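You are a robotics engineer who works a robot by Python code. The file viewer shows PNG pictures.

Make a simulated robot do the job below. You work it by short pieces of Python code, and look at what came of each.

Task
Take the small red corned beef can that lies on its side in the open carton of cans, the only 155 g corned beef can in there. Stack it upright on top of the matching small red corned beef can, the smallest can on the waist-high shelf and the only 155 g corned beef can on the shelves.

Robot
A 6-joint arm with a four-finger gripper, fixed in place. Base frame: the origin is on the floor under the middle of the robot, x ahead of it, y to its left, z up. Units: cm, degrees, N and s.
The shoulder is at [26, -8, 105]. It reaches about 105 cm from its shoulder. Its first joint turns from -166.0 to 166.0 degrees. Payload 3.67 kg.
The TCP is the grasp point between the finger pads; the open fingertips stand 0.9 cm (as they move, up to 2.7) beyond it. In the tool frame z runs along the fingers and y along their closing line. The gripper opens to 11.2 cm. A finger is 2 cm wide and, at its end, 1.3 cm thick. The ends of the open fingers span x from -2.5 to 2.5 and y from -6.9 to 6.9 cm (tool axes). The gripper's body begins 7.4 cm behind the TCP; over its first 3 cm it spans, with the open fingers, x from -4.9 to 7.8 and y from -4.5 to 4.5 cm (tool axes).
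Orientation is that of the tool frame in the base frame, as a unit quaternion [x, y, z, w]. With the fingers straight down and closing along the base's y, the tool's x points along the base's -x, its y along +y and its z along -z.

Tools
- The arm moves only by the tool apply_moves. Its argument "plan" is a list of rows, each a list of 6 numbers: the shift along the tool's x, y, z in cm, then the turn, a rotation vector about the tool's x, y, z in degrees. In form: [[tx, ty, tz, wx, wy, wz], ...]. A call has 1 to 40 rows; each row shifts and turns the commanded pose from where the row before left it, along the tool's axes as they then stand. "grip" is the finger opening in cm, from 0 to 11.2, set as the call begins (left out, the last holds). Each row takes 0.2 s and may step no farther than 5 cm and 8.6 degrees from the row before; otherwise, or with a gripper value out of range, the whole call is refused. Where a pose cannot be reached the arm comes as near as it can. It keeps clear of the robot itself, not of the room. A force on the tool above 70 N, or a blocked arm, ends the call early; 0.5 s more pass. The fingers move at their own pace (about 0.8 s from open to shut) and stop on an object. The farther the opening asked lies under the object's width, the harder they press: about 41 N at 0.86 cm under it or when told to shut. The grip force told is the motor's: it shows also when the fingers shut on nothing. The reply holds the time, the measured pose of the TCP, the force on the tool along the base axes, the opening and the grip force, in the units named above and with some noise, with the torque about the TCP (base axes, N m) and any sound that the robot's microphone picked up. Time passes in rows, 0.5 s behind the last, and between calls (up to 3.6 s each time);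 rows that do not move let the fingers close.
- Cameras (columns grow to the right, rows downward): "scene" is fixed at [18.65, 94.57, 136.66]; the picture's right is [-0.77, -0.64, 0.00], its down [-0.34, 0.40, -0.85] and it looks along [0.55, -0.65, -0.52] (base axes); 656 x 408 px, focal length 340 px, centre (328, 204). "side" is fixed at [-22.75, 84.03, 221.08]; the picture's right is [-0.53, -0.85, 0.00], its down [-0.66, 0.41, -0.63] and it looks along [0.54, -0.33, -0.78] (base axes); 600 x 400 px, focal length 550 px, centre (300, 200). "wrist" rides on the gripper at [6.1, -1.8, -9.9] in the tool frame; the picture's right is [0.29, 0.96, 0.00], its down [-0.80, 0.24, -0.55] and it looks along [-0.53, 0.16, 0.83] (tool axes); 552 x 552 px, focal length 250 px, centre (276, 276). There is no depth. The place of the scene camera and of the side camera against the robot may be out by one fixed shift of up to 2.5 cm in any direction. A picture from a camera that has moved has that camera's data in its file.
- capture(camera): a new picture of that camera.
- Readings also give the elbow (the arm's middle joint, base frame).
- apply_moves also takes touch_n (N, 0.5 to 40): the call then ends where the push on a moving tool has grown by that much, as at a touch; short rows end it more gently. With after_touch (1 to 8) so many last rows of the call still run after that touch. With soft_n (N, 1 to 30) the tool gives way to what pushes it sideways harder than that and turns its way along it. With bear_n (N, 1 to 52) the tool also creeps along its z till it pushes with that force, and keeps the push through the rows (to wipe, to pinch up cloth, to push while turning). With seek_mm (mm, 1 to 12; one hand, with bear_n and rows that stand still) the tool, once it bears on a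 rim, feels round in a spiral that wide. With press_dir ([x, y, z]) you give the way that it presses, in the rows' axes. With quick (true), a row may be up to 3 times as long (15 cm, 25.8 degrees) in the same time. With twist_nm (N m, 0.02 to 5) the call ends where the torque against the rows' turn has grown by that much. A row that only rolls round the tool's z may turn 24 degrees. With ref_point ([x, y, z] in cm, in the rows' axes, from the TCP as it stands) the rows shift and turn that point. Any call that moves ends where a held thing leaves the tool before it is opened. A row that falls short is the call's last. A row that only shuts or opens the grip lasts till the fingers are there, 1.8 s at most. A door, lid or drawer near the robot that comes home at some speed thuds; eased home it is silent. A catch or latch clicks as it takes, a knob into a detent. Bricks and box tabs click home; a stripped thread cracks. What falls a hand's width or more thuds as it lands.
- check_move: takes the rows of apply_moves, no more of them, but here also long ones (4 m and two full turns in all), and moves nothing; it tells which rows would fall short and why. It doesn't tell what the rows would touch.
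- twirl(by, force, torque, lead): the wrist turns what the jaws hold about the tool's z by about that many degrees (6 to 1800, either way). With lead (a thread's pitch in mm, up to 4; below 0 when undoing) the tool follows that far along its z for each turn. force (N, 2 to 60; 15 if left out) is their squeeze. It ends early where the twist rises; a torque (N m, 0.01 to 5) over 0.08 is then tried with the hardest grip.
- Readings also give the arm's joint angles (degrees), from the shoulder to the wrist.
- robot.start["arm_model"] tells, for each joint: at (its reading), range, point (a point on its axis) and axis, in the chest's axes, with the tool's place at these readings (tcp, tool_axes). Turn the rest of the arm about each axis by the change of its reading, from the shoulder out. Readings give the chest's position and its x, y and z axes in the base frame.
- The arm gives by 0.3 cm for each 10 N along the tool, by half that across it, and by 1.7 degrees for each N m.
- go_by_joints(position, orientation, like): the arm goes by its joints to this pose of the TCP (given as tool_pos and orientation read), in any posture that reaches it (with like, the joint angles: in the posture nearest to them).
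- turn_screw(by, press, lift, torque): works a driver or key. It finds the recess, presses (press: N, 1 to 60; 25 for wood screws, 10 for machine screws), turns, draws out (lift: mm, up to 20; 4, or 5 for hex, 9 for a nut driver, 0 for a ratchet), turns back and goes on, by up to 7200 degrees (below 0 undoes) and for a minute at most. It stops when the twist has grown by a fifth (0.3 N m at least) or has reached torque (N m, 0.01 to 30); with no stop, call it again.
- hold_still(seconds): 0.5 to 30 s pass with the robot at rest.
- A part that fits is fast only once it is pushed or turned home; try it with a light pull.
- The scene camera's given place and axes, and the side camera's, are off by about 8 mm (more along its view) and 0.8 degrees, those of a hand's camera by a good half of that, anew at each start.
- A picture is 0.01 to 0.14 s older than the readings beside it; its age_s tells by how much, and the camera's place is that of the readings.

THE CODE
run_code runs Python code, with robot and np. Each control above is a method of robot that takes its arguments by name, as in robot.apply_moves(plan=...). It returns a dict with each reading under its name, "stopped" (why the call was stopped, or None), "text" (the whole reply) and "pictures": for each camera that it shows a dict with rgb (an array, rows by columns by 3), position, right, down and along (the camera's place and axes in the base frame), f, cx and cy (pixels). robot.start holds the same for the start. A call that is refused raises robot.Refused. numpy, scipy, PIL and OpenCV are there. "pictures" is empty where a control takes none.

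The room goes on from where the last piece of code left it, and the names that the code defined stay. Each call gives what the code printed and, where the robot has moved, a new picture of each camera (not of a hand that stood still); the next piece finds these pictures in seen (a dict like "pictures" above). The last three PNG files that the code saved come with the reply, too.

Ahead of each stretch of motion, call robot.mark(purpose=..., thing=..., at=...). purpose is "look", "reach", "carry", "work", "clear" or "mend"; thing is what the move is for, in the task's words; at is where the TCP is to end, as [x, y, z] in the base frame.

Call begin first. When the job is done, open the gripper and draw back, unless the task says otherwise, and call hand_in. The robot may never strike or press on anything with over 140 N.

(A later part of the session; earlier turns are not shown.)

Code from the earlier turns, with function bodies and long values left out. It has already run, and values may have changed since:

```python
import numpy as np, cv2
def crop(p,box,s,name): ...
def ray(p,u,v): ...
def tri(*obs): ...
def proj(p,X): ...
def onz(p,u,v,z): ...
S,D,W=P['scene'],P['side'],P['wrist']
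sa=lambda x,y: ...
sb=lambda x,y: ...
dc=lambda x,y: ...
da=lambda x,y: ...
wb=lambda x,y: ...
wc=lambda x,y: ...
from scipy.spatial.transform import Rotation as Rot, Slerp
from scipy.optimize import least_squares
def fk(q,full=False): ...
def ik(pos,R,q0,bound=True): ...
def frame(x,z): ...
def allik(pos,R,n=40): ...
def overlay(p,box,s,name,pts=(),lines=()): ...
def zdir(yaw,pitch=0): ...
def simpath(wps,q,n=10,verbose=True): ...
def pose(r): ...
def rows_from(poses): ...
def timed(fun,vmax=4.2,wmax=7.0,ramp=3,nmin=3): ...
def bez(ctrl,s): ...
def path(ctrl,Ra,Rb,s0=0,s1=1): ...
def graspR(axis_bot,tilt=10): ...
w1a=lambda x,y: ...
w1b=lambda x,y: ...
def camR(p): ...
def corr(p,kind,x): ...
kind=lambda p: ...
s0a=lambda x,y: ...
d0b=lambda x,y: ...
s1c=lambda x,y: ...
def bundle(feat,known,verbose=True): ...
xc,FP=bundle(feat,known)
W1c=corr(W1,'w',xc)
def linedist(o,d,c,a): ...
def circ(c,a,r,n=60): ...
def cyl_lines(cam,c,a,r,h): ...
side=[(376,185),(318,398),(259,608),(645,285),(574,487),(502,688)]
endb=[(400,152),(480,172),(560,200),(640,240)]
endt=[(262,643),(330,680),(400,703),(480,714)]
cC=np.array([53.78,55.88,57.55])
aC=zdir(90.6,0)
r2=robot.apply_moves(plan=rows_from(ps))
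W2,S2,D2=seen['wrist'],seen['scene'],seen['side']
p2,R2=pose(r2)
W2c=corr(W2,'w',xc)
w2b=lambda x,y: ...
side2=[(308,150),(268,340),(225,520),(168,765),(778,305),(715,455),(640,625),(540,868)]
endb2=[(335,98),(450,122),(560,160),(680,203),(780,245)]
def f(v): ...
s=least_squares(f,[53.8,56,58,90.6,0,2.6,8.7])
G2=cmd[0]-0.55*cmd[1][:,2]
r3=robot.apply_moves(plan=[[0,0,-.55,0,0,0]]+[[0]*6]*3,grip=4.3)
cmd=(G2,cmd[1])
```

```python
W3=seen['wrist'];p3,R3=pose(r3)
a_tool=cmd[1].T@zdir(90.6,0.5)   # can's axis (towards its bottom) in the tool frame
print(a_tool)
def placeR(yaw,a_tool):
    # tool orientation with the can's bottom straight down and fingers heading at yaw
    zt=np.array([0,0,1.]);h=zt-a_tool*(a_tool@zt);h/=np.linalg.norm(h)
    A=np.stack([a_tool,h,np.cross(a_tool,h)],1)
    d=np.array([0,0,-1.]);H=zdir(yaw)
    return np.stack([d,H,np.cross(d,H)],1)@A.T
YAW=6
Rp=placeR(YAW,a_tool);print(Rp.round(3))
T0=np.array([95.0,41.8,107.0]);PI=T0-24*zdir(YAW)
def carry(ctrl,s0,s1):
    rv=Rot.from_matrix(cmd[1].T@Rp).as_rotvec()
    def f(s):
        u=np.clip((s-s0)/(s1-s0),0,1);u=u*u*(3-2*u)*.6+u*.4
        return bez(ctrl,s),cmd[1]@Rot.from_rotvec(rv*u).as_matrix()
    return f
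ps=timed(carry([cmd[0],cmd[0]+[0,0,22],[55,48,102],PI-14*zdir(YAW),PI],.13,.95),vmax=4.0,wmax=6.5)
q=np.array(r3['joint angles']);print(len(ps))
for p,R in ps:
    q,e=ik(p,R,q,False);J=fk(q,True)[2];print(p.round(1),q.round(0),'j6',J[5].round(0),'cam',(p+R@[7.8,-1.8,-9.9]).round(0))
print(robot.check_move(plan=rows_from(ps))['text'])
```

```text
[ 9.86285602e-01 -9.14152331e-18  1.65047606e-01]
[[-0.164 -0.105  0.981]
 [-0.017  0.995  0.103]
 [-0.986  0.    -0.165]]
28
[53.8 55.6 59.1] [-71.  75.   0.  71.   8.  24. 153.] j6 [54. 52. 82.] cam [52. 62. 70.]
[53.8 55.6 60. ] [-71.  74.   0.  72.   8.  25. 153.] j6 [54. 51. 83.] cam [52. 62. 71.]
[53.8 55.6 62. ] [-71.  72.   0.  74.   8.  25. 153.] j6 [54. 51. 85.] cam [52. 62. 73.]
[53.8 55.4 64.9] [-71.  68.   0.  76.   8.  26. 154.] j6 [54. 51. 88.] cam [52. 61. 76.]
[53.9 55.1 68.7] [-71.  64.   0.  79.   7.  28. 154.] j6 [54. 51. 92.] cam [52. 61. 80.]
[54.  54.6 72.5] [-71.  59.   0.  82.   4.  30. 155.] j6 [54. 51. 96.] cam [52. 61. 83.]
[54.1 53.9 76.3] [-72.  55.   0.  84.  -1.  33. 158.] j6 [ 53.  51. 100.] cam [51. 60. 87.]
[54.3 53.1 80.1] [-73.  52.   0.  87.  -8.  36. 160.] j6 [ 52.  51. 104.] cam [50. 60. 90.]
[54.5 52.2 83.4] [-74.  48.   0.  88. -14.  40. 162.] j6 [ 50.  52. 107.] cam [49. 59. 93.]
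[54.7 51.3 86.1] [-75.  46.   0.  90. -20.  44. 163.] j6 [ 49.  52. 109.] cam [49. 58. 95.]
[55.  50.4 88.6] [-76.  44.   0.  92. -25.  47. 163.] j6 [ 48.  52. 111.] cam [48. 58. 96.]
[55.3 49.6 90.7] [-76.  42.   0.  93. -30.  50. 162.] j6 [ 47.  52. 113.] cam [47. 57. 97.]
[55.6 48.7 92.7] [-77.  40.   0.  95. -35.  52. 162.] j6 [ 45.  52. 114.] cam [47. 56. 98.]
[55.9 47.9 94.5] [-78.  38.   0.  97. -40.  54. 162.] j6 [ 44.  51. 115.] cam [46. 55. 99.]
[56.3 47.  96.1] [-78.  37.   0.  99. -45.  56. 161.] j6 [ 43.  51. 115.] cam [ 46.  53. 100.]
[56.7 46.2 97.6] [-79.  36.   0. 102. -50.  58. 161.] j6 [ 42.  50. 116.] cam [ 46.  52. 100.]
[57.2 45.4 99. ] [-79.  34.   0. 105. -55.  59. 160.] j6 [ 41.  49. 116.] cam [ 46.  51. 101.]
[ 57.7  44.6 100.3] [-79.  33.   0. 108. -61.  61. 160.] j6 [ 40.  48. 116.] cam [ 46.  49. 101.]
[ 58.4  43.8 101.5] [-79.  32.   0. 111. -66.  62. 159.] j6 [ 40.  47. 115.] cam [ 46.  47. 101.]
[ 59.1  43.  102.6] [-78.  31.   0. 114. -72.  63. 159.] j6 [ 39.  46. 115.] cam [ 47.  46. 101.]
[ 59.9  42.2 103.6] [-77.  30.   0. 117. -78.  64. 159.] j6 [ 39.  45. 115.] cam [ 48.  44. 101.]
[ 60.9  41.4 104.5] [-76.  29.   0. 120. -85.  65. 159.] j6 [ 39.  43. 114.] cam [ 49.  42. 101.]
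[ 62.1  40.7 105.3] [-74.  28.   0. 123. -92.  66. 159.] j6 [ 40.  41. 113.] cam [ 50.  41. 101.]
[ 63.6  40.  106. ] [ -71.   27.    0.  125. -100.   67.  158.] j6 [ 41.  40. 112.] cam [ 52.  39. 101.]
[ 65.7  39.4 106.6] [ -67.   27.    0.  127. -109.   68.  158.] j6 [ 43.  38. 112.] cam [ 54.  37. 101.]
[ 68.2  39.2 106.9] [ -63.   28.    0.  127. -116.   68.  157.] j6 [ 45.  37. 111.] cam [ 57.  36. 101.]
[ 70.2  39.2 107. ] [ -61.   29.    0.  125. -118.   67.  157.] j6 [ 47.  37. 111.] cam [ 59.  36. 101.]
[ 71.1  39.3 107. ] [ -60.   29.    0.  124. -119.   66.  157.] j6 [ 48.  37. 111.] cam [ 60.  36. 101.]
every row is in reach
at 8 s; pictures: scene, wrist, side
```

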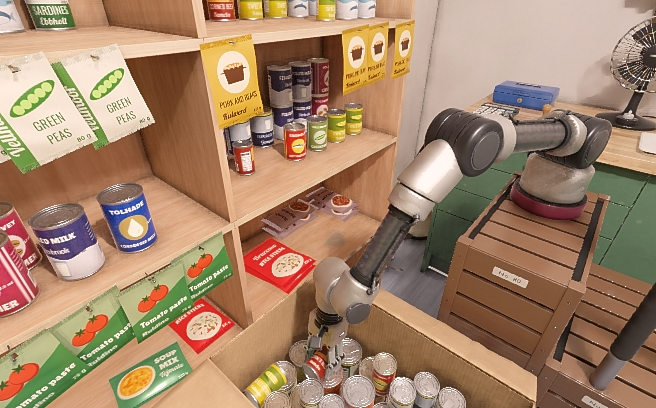

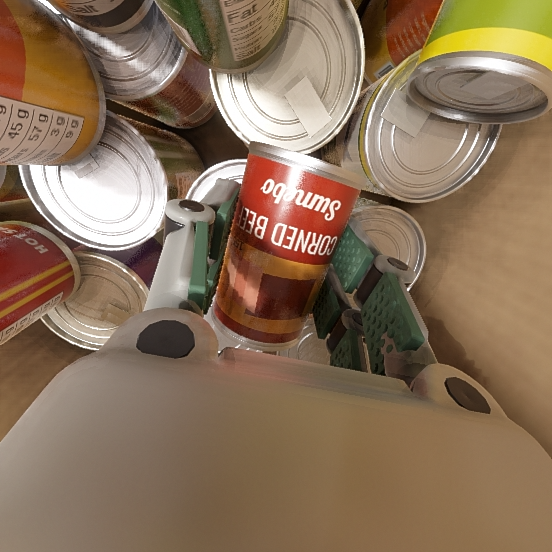

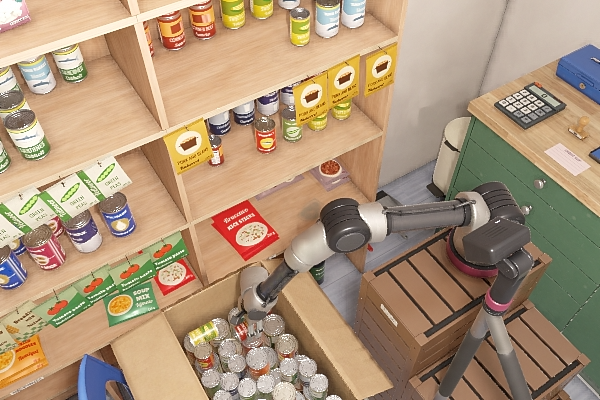

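```python
robot.mark(purpose="carry",thing="small red corned beef can, to the matching can on the waist-high shelf",at=[95.0,41.8,105.3])
r4=robot.apply_moves(plan=rows_from(ps))
print(r4['text']);cmd=ps[-1];print(cmd[0],Rot.from_matrix(cmd[1]).as_quat())
```

```text
t: 14.3
tool_pos: [71.07, 39.24, 107.1]
orientation: [-0.042, 0.763, 0.036, 0.644]
force: [-0.5, -1.1, -1.5]
ft_torque: [0.0, 0.01, 0.01]
gripper_width: 5.21
gripper_force: 35.0
joint angles: [-60.2, 28.5, 0.0, 124.9, -119.1, 65.9, 156.7]
elbow: [37.7, 12.45, 140.25]
joints allow a turn about the tool's z of: [10.0, -320.0]
chest position: [26.16, 0.03, 105.01]
chest axes: [[1.0, 0.0, -0.0014], [0.0, 1.0, -0.0009], [0.0014, 0.0009, 1.0]]
[ 71.13147451  39.29131688 107.        ] [-0.0399445   0.76218649  0.03381552  0.64523849]
at 14 s; pictures: scene, wrist, side
```

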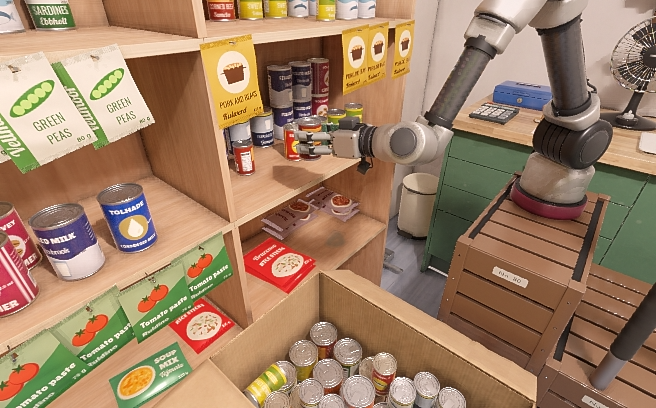

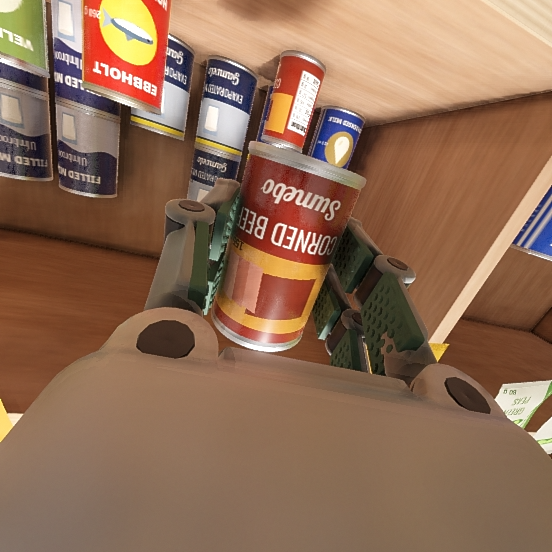

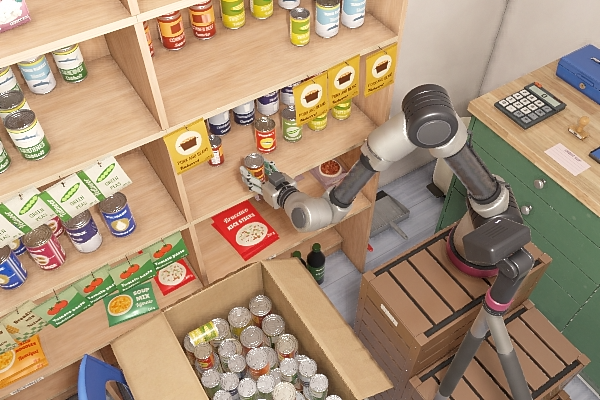

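```python
W4,S4,D4=seen['wrist'],seen['scene'],seen['side'];p4,R4=pose(r4)
crop(W4,(230,35,380,185),7,'a.png')
crop(W4,(195,125,385,365),5,'b.png')
crop(S4,(215,100,385,190),7,'c.png')
print(R4.T@(W4['position']-p4), cmd[1].T@(W4['position']-cmd[0]))
```

```text
[ 6.25425268 -1.90173401 -9.98800937] [  6.13728249  -2.0075903  -10.07656758]
at 14 s; pictures: a.png, b.png, c.png
```

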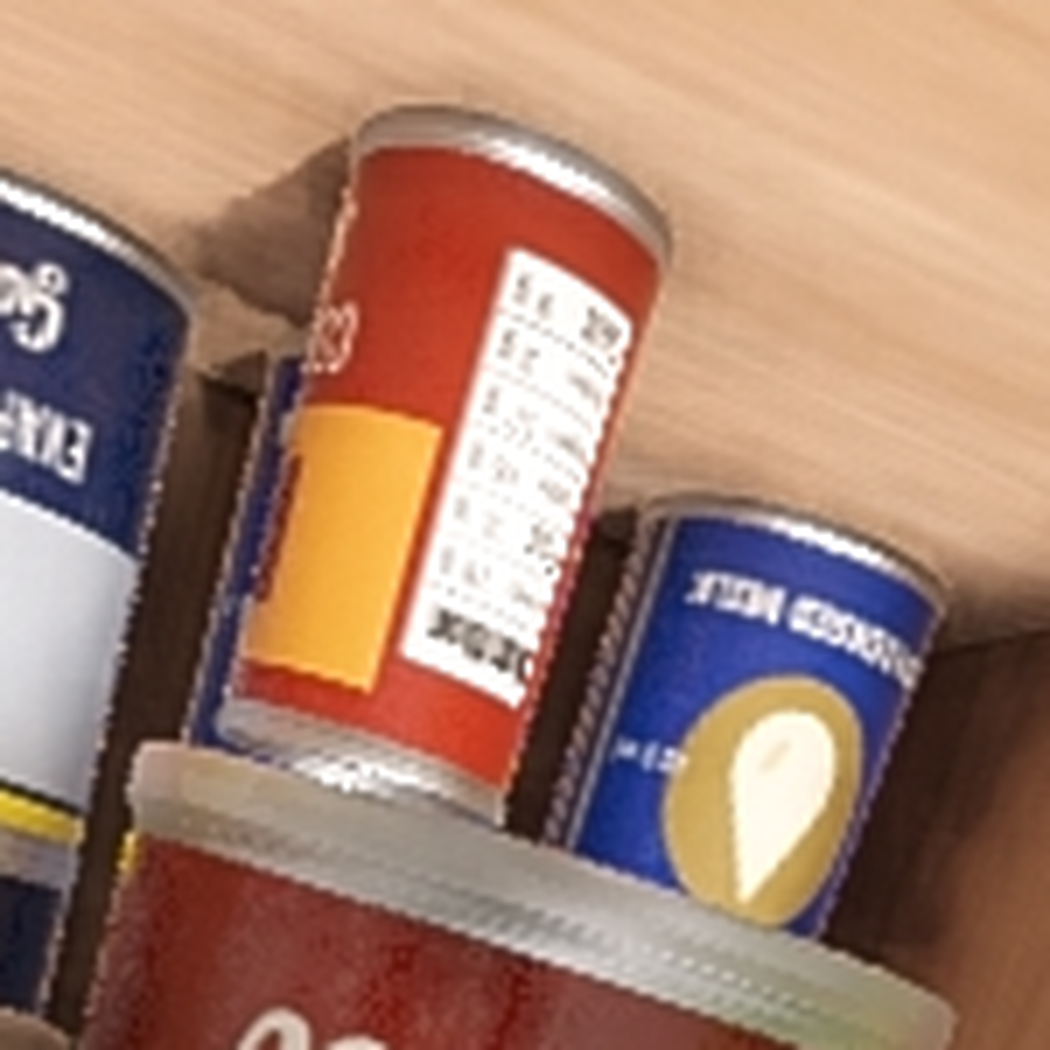

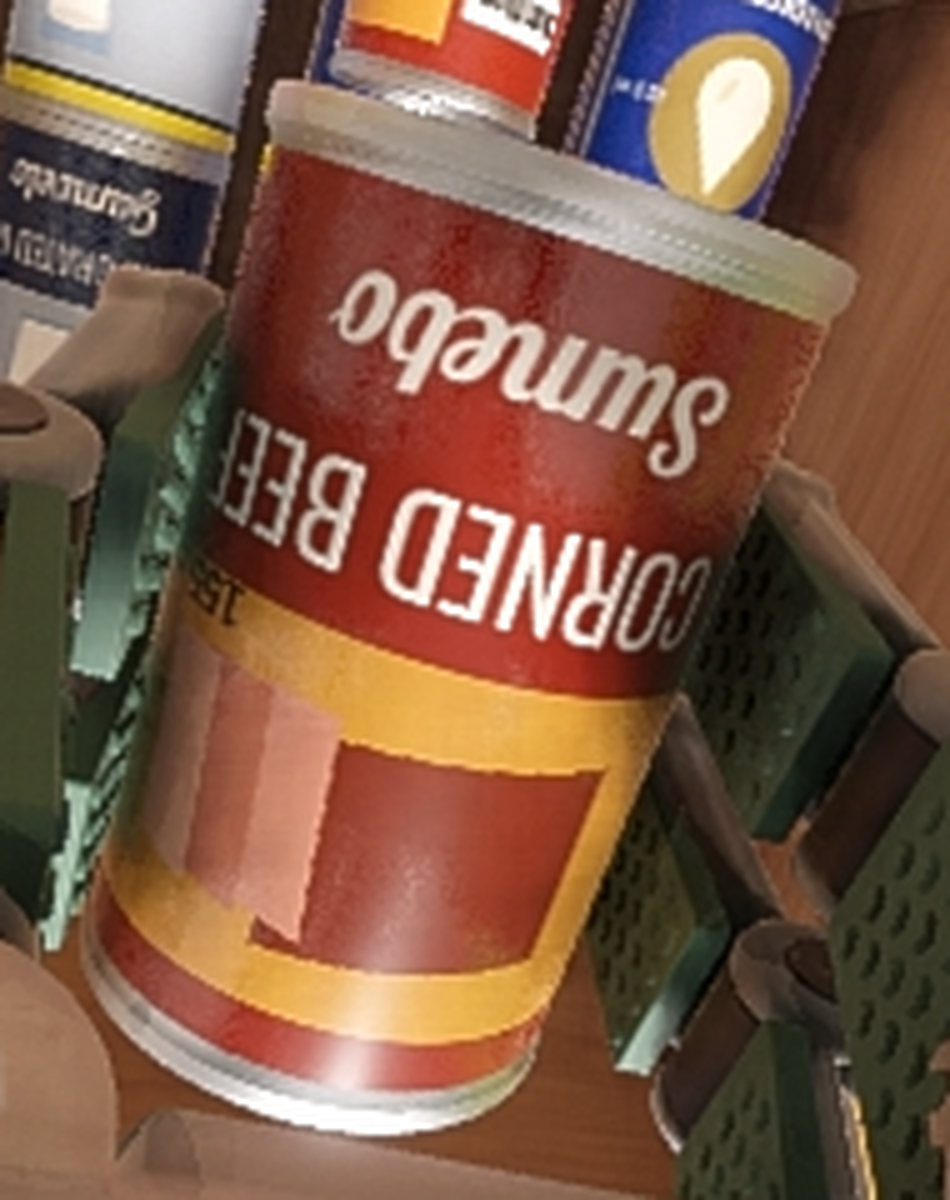

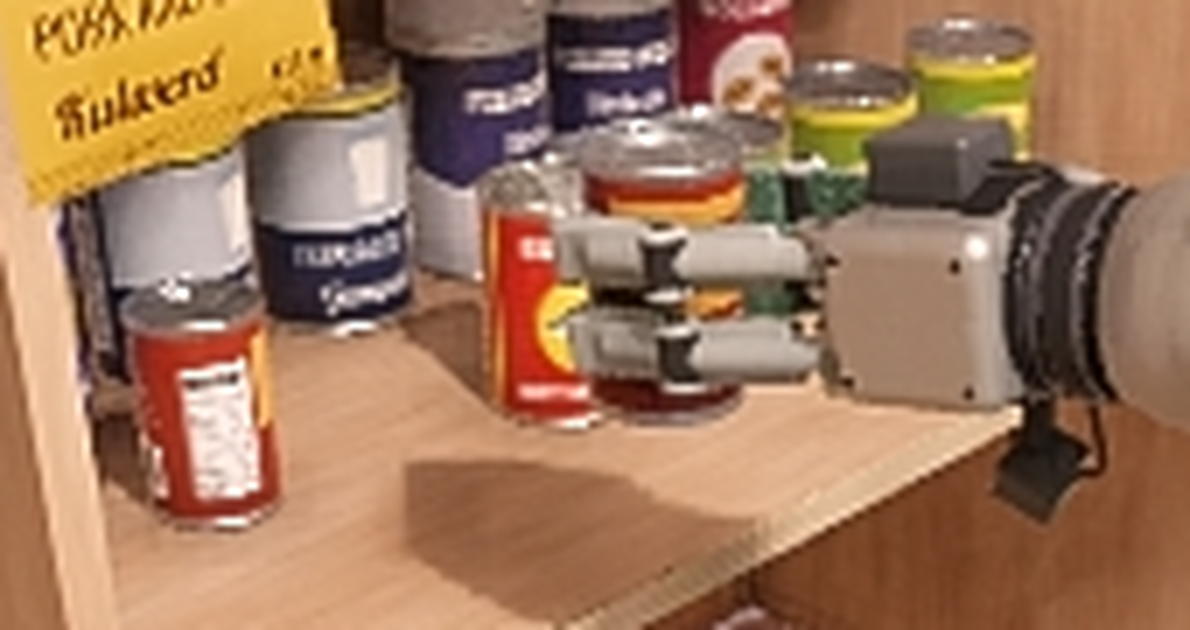

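```python
W4c=corr(W4,'w',xc)
def fitcyl(cam,sides,ends,init,rb,rr,h,fixaxis=None):
    # init: centre(3); axis points to the can's bottom. returns centre, axis, residuals
    def unpack(v):
        if fixaxis is not None: return v[:3],np.array(fixaxis,float)
        a=np.array([v[3],v[4],-1.]);return v[:3],a/np.linalg.norm(a)
    def f(v):
        c,a=unpack(v);out=[];dist=np.linalg.norm(c-cam['position'])
        for u,w in sides:
            o,d=ray(cam,u,w);out.append((abs(linedist(o,d,c,a))-rb)/dist*250)
        for E,s in ends:
            pc=proj(cam,circ(c+s*a*h/2,a,rr,1500))
            for uv in E: out.append(np.linalg.norm(pc-np.array(uv),axis=1).min())
        return out
    s=least_squares(f,list(init)+([] if fixaxis is not None else[0,0]),diff_step=None,x_scale='jac')
    return (*unpack(s.x),s.fun)
B=lambda L:[(195+x/5,125+y/5) for x,y in L];A_=lambda L:[(230+x/7,35+y/7) for x,y in L]
hs=B([(272,155),(243,270),(160,620),(100,865),(828,325),(790,432),(675,695),(598,890),(545,1010)])
hb=B([(290,81),(400,108),(560,155),(700,205),(835,255)]);ht=B([(150,1052),(260,1115),(380,1135),(470,1120),(520,1085)])
ts=A_([(356,165),(330,265),(300,395),(262,560),(232,690),(662,272),(625,400),(585,530),(545,660),(507,785)])
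tb=A_([(385,112),(440,103),(520,121),(600,162),(660,212)]);tt=A_([(215,730),(500,824)])
for rb,rr,h in((2.55,2.6,8.6),(2.6,2.65,8.8),(2.6,2.65,8.6)):
    c,a,e=fitcyl(W4c,hs,((hb,1),(ht,-1)),p4+[.5,0,0],rb,rr,h)
    print('held',c.round(2),a.round(3),'tool',(R4.T@(c-p4)).round(2),np.round(e,1))
    c2,a2,e=fitcyl(W4c,ts,((tb,1),(tt,-1)),[95,41.8,96.5],rb,rr,h,[0,0,-1])
    print('tgt',c2.round(2),np.round(e,1))
ch,ah,_=fitcyl(W4c,hs,((hb,1),(ht,-1)),p4+[.5,0,0],2.6,2.65,8.8)
ct,at,_=fitcyl(W4c,ts,((tb,1),(tt,-1)),[95,41.8,96.5],2.6,2.65,8.8,[0,0,-1])
overlay(W4c,(195,35,385,365),4,'a.png',[],cyl_lines(W4c,ch,ah,2.62,8.8)+cyl_lines(W4c,ct,at,2.62,8.8))
S4c=corr(S4,'s',xc);overlay(S4c,(215,100,385,190),7,'b.png',[],cyl_lines(S4c,ch,ah,2.62,8.8)+cyl_lines(S4c,ct,at,2.62,8.8))
D4c=corr(D4,'d',xc);overlay(D4c,(190,120,300,200),10,'c.png',[],cyl_lines(D4c,ch,ah,2.62,8.8)+cyl_lines(D4c,ct,at,2.62,8.8))
```

```text
held [ 71.73  39.12 106.47] [-0.019  0.004 -1.   ] tool [ 0.52 -0.19  0.74] [-0.3  0.   0.4  1.1 -0.8  0.3 -0.3  0.6  0.2  0.6  0.5  0.1  0.3  0.1
  0.6  0.1  0.2  0.2  0.9]
tgt [94.52 41.45 96.01] [ 0.   0.2  0.1 -0.  -0.2  0.1  0.2  0.1  0.  -0.   0.3  0.3  0.2  0.3
  0.1  0.4  0.3]
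held [ 71.98  39.19 106.55] [-0.021  0.002 -1.   ] tool [ 0.4  -0.15  0.98] [-0.3  0.1  0.5  1.3 -0.7  0.4 -0.3  0.6  0.2  0.5  0.5  0.1  0.3  0.
  0.6  0.2  0.3  0.2  0.9]
tgt [95.27 41.57 95.87] [ 0.1  0.3  0.2  0.  -0.1  0.1  0.3  0.2  0.1 -0.   0.3  0.2  0.2  0.3
  0.1  0.5  0.3]
held [ 71.9   39.16 106.51] [ 0.005  0.01  -1.   ] tool [ 0.44 -0.17  0.9 ] [-0.3 -0.1 -0.   0.4 -0.6  0.4 -0.5  0.2 -0.4  0.2  0.4  0.1  0.3  0.7
  0.4  0.4  0.1  0.1  0.3]
tgt [94.8  41.5  95.94] [-0.2  0.1 -0.1 -0.2 -0.4 -0.1  0.  -0.1 -0.2 -0.3  0.3  0.4  0.3  0.2
  0.1  0.3  0.1]
at 14 s; pictures: a.png, b.png, c.png
```

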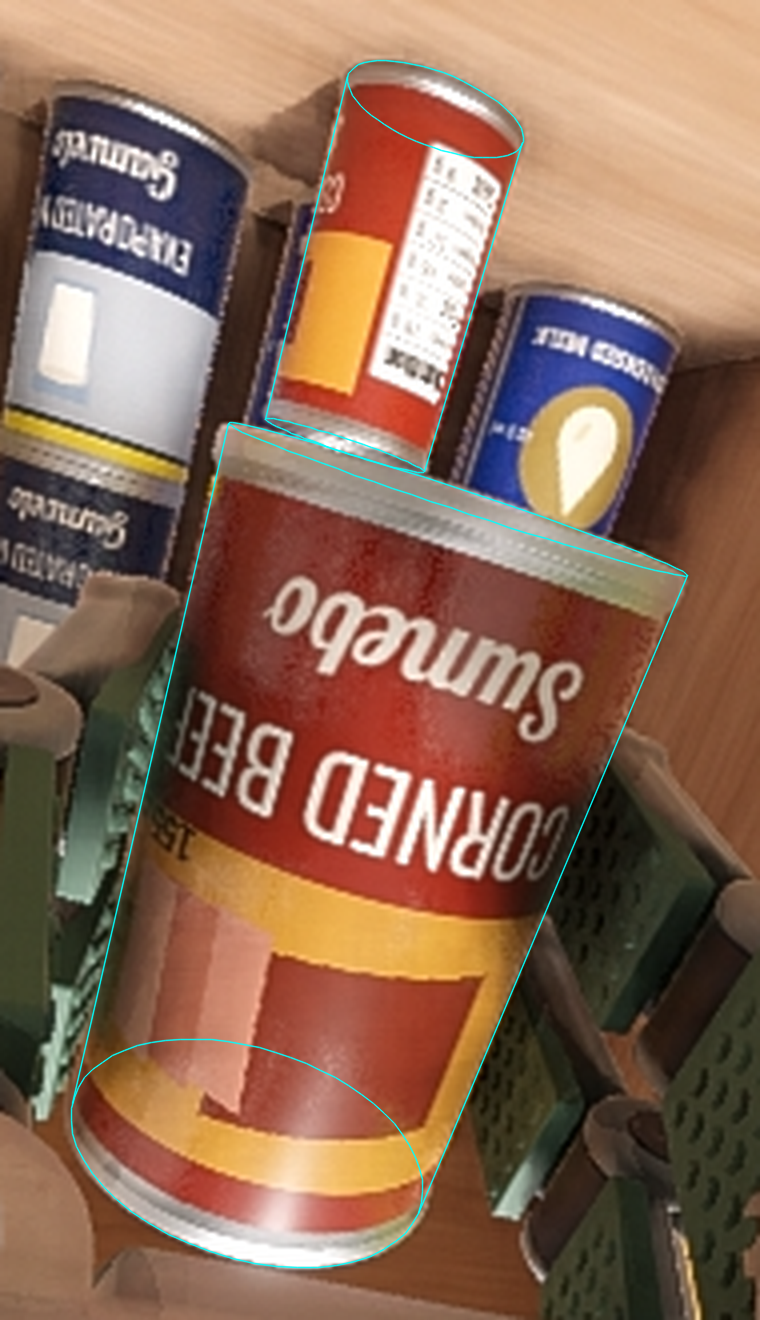

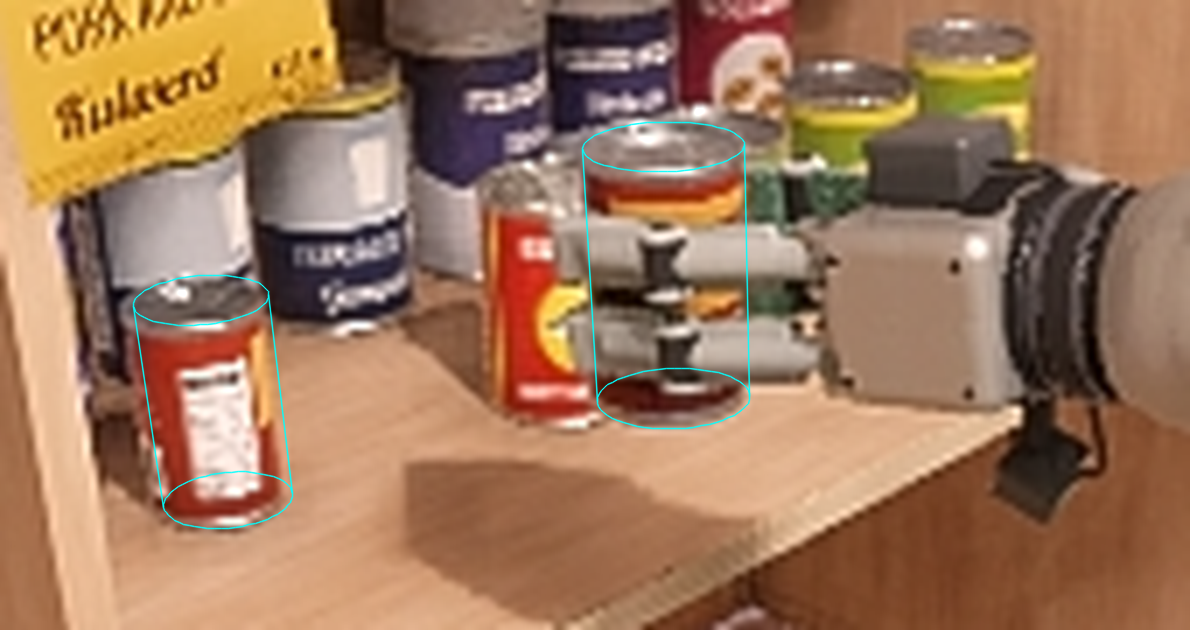

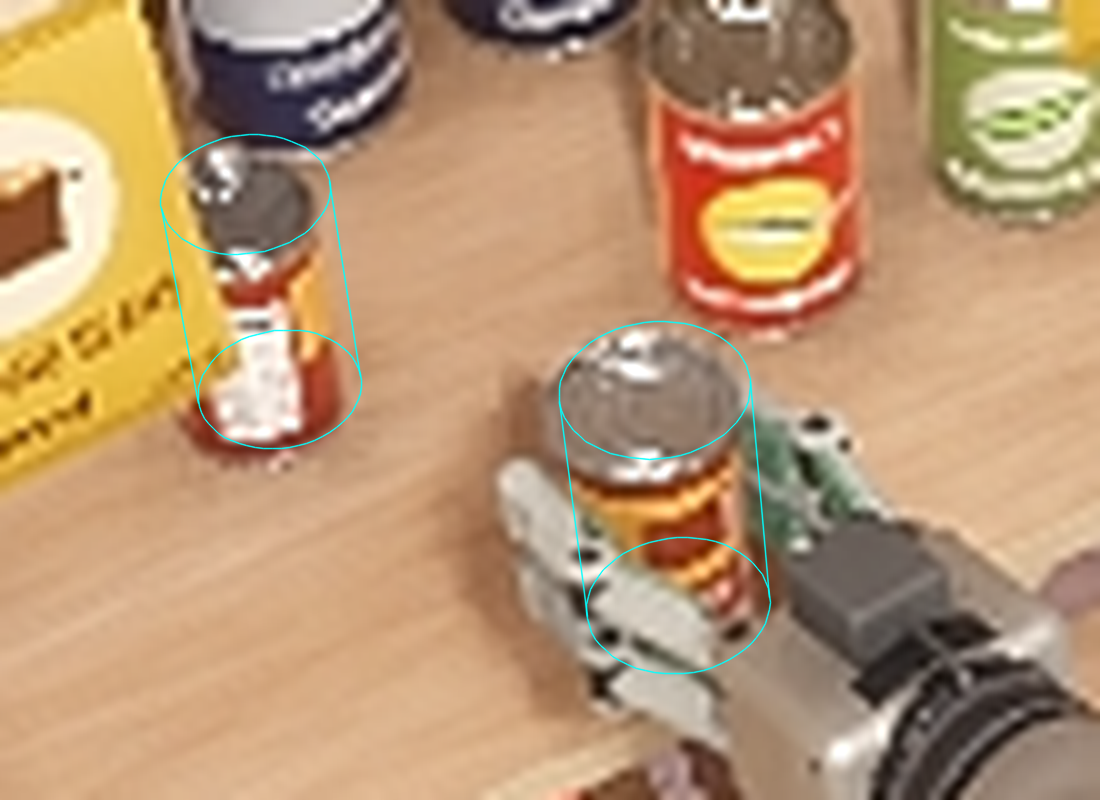

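```python
for n,uv in dict(evap1=(232,57),evap2=(182,38),cond=(344,108),tgt=(303,51)).items(): print(n,onz(W4c,*uv,91.6))
print('sard',tri((W4c,126,105),(corr(S,'s',xc),)+sa(525,548)[1:]))
ch,ah,_=fitcyl(W4c,hs,((hb,1),(ht,-1)),p4+[.5,0,0],2.6,2.65,8.6)
ct,at,_=fitcyl(W4c,ts,((tb,1),(tt,-1)),[95,41.8,96.5],2.6,2.65,8.6,[0,0,-1])
dlt=ct+[0,0,8.6+1.4]-ch;print(dlt)
H=cmd[0]+dlt
ps=timed(path([cmd[0],cmd[0]+dlt*[.5,.5,0],cmd[0]+dlt*[.8,.8,0],H],cmd[1],cmd[1]),vmax=2.6,ramp=3)
q=np.array(r4['joint angles'])
for p,R in ps[::3]+[ps[-1]]:
    q,e=ik(p,R,q,False);_,r,J=fk(q,True)
    dq=q.copy();dq[5]+=1;ax6=Rot.from_matrix(fk(dq)[1]@r.T).as_rotvec();ax6/=np.linalg.norm(ax6)
    fe=J[5]+6.9*ax6;L=fe+np.linspace(0,1,30)[:,None]*(J[4]-fe)
    dR=min(np.linalg.norm(L-x,axis=1).min() for x in np.linspace(FP['pRbl'],FP['pRtl'],10))
    print(p.round(1),q.round(0),'j6',J[5].round(1),'fe',fe.round(1),'cap',(J[5]+12*ax6).round(1),'to right packet',round(dR,1),'to left',np.linalg.norm(J[5]-FP['pLbr']).round(1))
print(robot.check_move(plan=rows_from(ps))['text'])
```

```text
evap1 [102.79  33.35  91.6 ]
evap2 [103.57  26.88  91.6 ]
cond [104.48  51.    91.6 ]
tgt [92.14 40.67 91.6 ]
sard (array([ 90.94,  25.54, 101.21]), [0.51, 0.51])
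[22.90750327  2.33437171 -0.56889121]
[ 71.1  39.3 107. ] [ -60.   29.    0.  124. -119.   66.  157.] j6 [ 47.9  36.9 110.9] fe [ 48.1  30.5 108.2] cap [ 48.3  25.8 106.2] to right packet 27.5 to left 30.5
[ 75.   39.7 107. ] [ -56.   31.    0.  120. -122.   63.  156.] j6 [ 51.8  37.2 110.9] fe [ 51.9  30.9 108.1] cap [ 52.1  26.3 106. ] to right packet 24.0 to left 26.9
[ 82.6  40.5 107. ] [ -50.   36.    0.  111. -126.   58.  153.] j6 [ 59.4  38.  110.9] fe [ 59.5  31.8 107.8] cap [ 59.6  27.3 105.6] to right packet 17.5 to left 20.1
[ 90.2  41.2 106.8] [ -45.   42.    0.   99. -129.   52.  150.] j6 [ 67.   38.8 110.7] fe [ 67.1  32.8 107.3] cap [ 67.1  28.4 104.8] to right packet 11.7 to left 14.1
[ 94.   41.6 106.4] [ -43.   45.    0.   93. -129.   49.  148.] j6 [ 70.8  39.2 110.3] fe [ 70.9  33.3 106.8] cap [ 70.9  28.9 104.1] to right packet 9.3 to left 12.0
[ 94.   41.6 106.4] [ -43.   45.    0.   93. -129.   49.  148.] j6 [ 70.8  39.2 110.3] fe [ 70.9  33.3 106.8] cap [ 70.9  28.9 104.1] to right packet 9.3 to left 12.0
every row is in reach
at 14 s; pictures: scene, wrist, side
```

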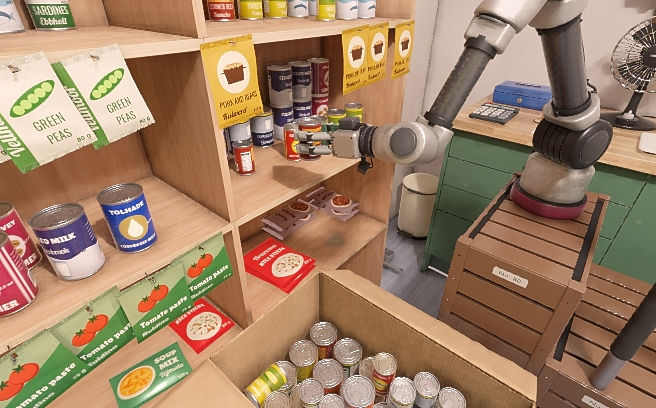

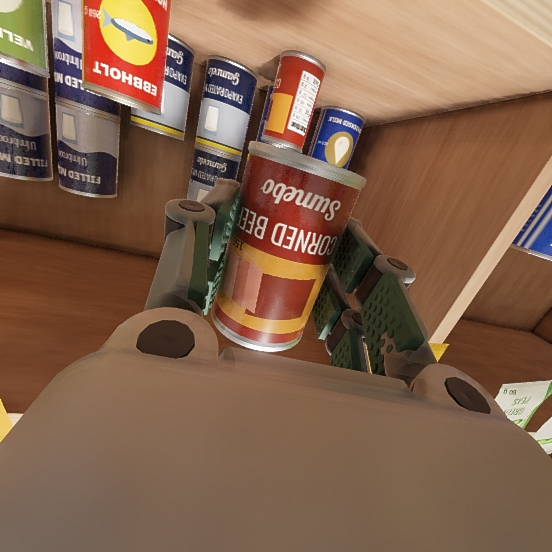

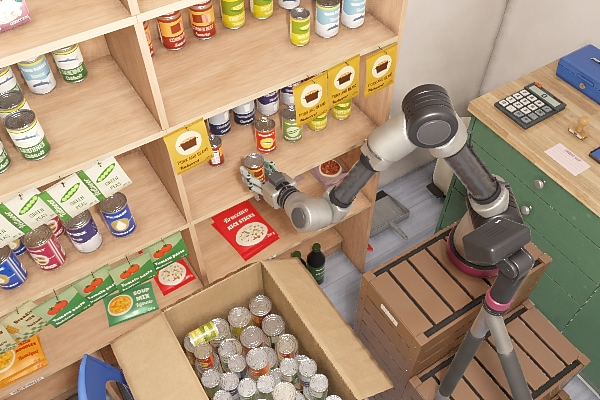

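```python
robot.mark(purpose="carry",thing="small red corned beef can, onto the matching can on the shelf",at=(H-[0,0,1.4]).tolist())
r5=robot.apply_moves(plan=rows_from(ps))
print(r5['text']);cmd=ps[-1];print(cmd[0])
```

```text
t: 17.7
tool_pos: [94.1, 41.79, 106.34]
orientation: [-0.04, 0.763, 0.034, 0.644]
force: [0.1, 0.1, -1.5]
ft_torque: [0.0, 0.05, 0.0]
gripper_width: 5.21
gripper_force: 34.4
joint angles: [-42.6, 44.7, 0.0, 93.3, -129.2, 49.1, 148.4]
elbow: [50.18, 14.01, 132.28]
joints allow a turn about the tool's z of: [20.0, -320.0]
chest position: [26.2, 0.04, 105.0]
chest axes: [[1.0, 0.0, -0.0017], [0.0, 1.0, -0.001], [0.0017, 0.001, 1.0]]
[ 94.03897778  41.62568859 106.43110879]
at 18 s; pictures: scene, wrist, side
```

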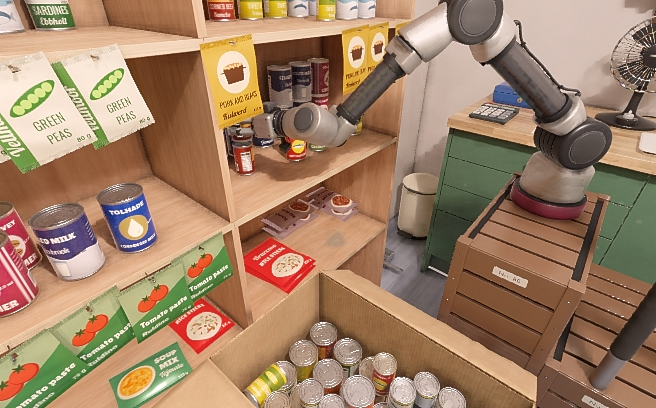

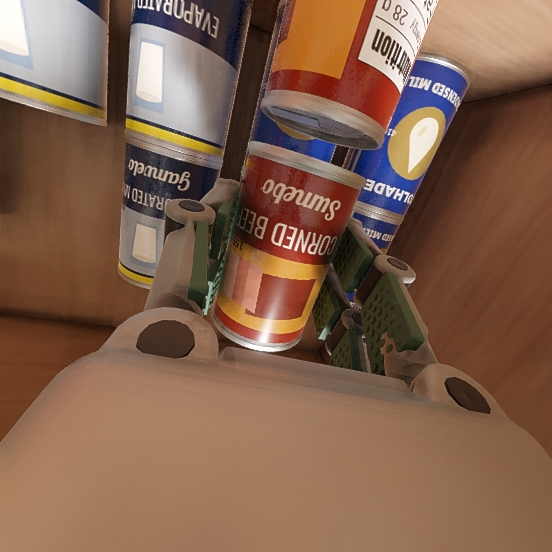

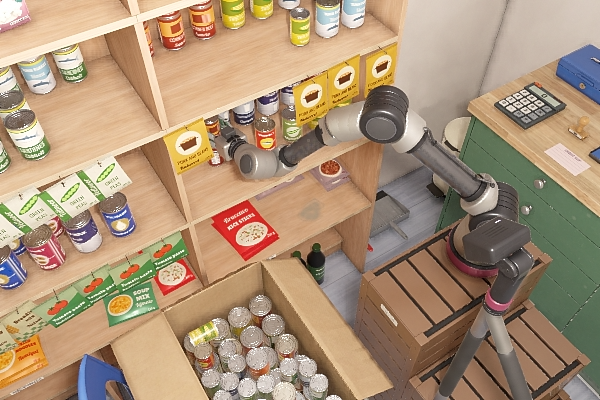

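```python
W5,S5,D5=seen['wrist'],seen['scene'],seen['side'];p5,R5=pose(r5)
W5c=corr(W5,'w',xc)
crop(W5,(230,0,450,220),5,'a.png')
overlay(W5c,(230,0,450,220),5,'b.png',[],cyl_lines(W5c,ct,at,2.65,8.6)+cyl_lines(W5c,ch+W5['position']-W4['position'],ah,2.65,8.6))
crop(S5,(210,100,300,185),12,'c.png')
```

```text
at 18 s; pictures: a.png, b.png, c.png
```

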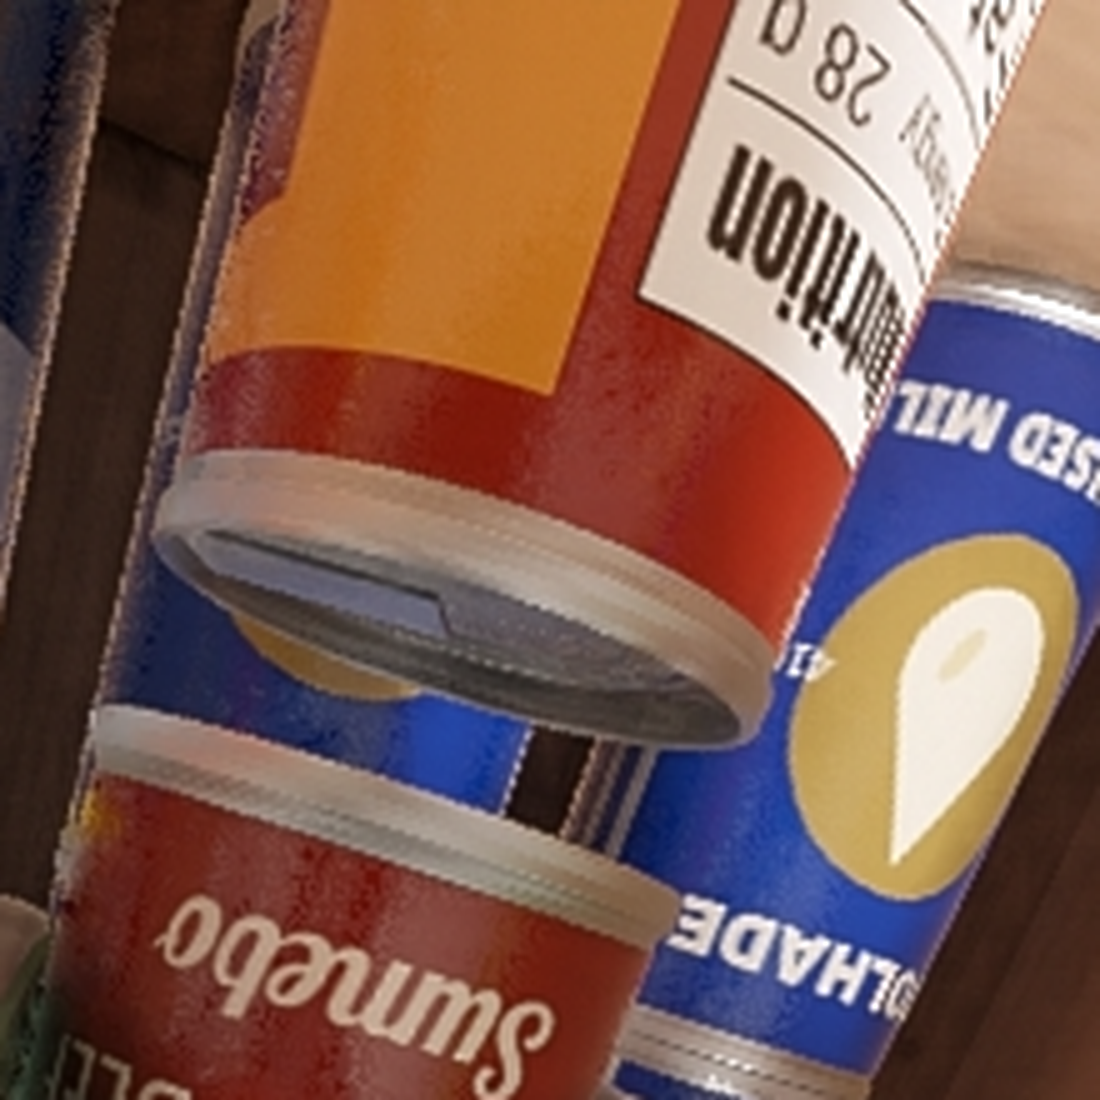

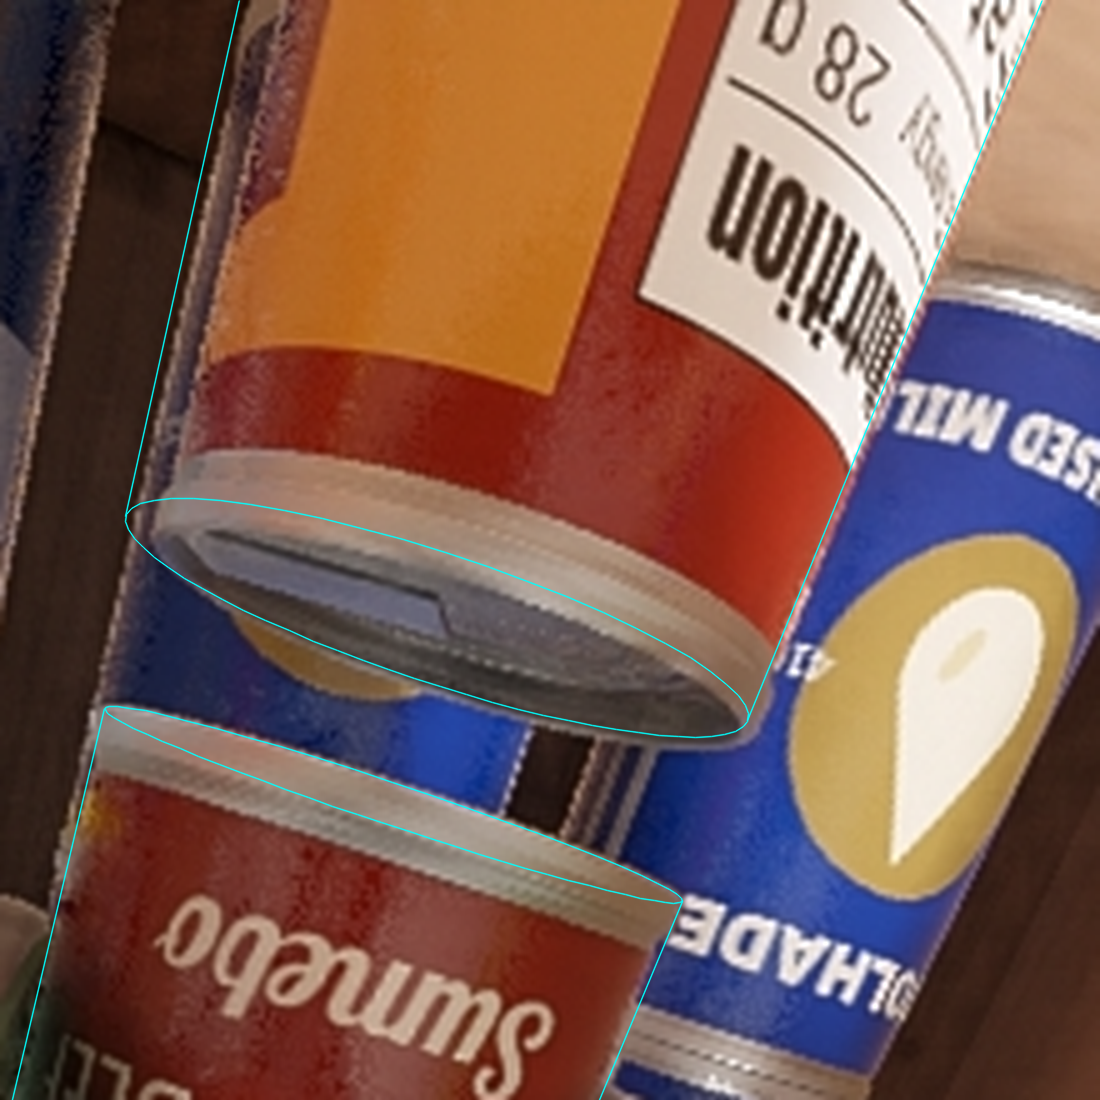

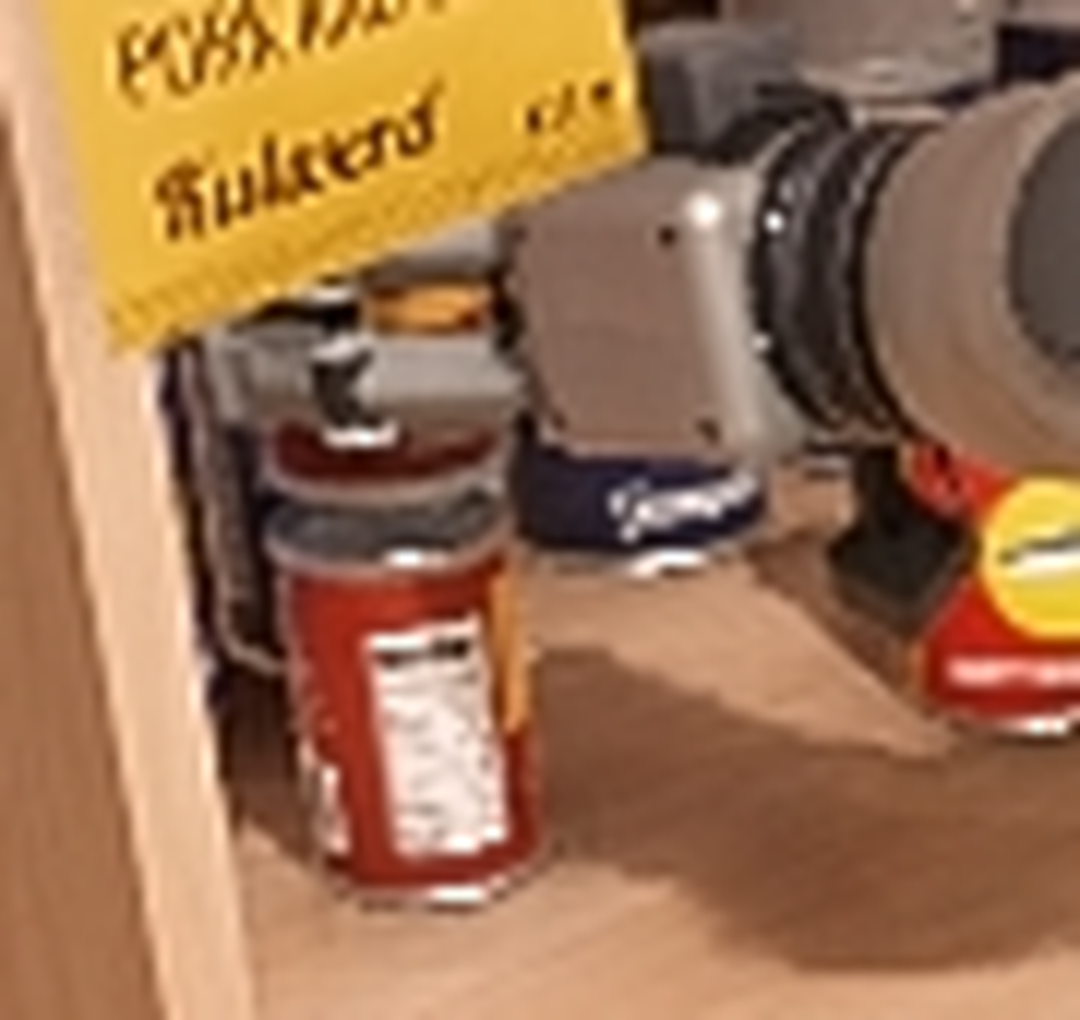

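```python
C_=lambda x,y:(230+x/5,y/5)
def rimc(cam,l,r,rad):
    o,d1=ray(cam,*l);_,d2=ray(cam,*r)
    a1,a2=np.arctan2(d1[1],d1[0]),np.arctan2(d2[1],d2[0]);h=abs(a2-a1)/2;m=(a1+a2)/2
    dist=rad/np.sin(h);t=rad/np.tan(h)
    zs=[o[2]+t*d[2]/np.hypot(d[0],d[1]) for d in(d1,d2)]
    return np.array([o[0]+dist*np.cos(m),o[1]+dist*np.sin(m),np.mean(zs)]),np.round(zs,2)
hr=rimc(W5c,C_(92,733),C_(682,915),2.7);tr=rimc(W5c,C_(155,518),C_(773,692),2.7)
print(hr,tr,tr[0]-hr[0])
hl=rimc(W5c,C_(97,778),C_(651,950),2.6);tl=rimc(W5c,C_(186,460),C_(785,645),2.6)
print(hl,tl,tl[0]-hl[0])
ts5=[C_(*p) for p in[(208,365),(186,460),(243,222),(785,645),(852,470),(945,245),(1040,15)]]
tt5=[C_(*p) for p in[(175,572),(260,622),(400,680),(540,725),(680,748),(740,742)]]
c5,_,e=fitcyl(W5c,ts5,((tt5,-1),),ct,2.6,2.65,8.6,[0,0,-1]);print(c5,e.round(1))
h5,a5,e=fitcyl(W5c,hs,((hb,1),(ht,-1)),p5+[.5,0,0],2.6,2.65,8.6);print(h5,a5,e.round(1))
print('offset',c5+[0,0,4.3]-(h5+a5*4.3))
```

```text
(array([ 95.00275095,  41.67181628, 101.74907386]), array([101.78, 101.72])) (array([ 95.26057739,  41.79967213, 100.00404827]), array([100.09,  99.91])) [ 0.25782644  0.12785585 -1.74502558]
(array([ 95.12984695,  41.70365034, 102.07643779]), array([102.1 , 102.05])) (array([95.23054272, 41.83514898, 99.6080644 ]), array([99.64, 99.58])) [ 0.10069577  0.13149865 -2.46837339]
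[95.2971297  41.83906957 95.93792689] [ 0.  -0.  -0.2  0.5 -0.1 -0.   0.1  0.3  0.2  0.2  0.3  0.1  0.4]
[ 94.97161709  41.64837948 105.89478381] [ 0.00608391  0.00871088 -0.99994355] [-0.4 -0.1 -0.   0.4 -0.5  0.5 -0.5  0.2 -0.4  0.2  0.4  0.1  0.3  0.7
  0.5  0.4  0.1  0.1  0.3]
offset [ 0.2993518   0.15323331 -1.35709964]
at 18 s; pictures: none, as the robot has not moved
```

```python
steps=[[.14,.09,-.3],[.08,.05,-.4],[0,0,-.25],[0,0,-.15]]+[[0,0,-.07]]*11
rows=[np.r_[cmd[1].T@np.array(s),0,0,0].tolist() for s in steps]
robot.mark(purpose="carry",thing="small red corned beef can, set down on the matching can",at=(cmd[0]+[.22,.14,-1.4]).tolist())
r6=robot.apply_moves(plan=rows,touch_n=2.0)
print(r6['text'],r6['stopped'])
```

```text
t: 20.3
tool_pos: [94.39, 41.87, 105.08]
orientation: [-0.041, 0.763, 0.034, 0.644]
force: [-1.3, 0.0, 0.7]
ft_torque: [-0.03, -0.03, 0.01]
gripper_width: 5.21
gripper_force: 34.5
joint angles: [-42.5, 46.2, 0.0, 92.7, -129.9, 49.7, 149.2]
elbow: [50.48, 14.33, 131.56]
joints allow a turn about the tool's z of: [20.0, -320.0]
chest position: [26.19, 0.04, 105.0]
chest axes: [[1.0, 0.0, -0.0016], [0.0, 1.0, -0.0009], [0.0016, 0.0009, 1.0]]
stopped in row 10: the force on the tool changed by as much as was asked; the commanded pose now lies on the row's line, as far along as the tool got stopped in row 10: the force on the tool changed by as much as was asked; the commanded pose now lies on the row's line, as far along as the tool got
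at 20 s; pictures: scene, wrist, side
```

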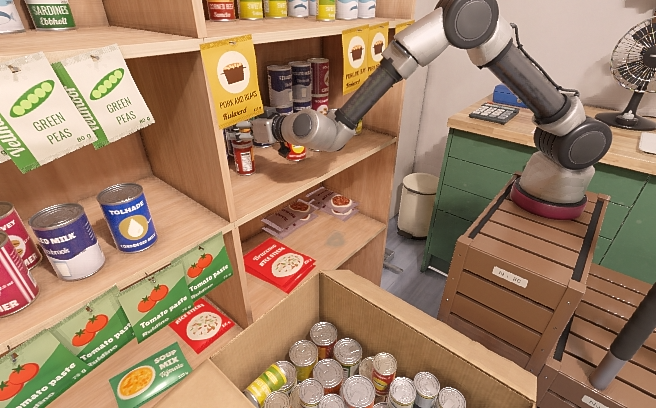

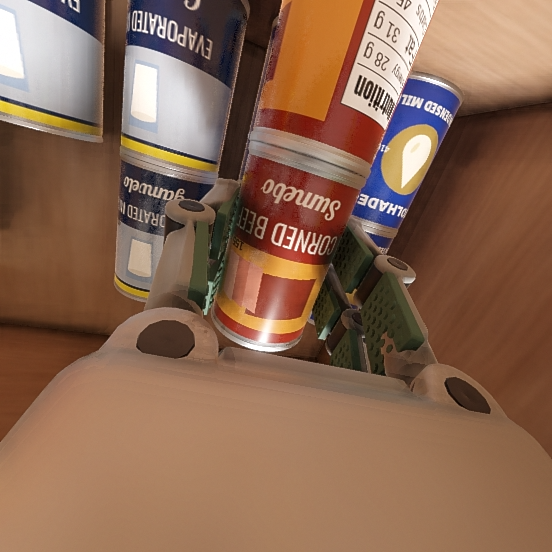

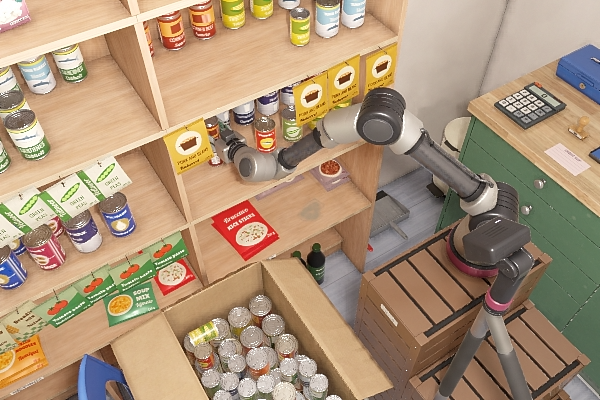

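```python
W6,S6,D6=seen['wrist'],seen['scene'],seen['side'];p6,R6=pose(r6)
crop(W6,(225,80,405,230),6,'a.png')
crop(S6,(210,100,300,185),12,'b.png')
```

```text
at 20 s; pictures: a.png, b.png
```

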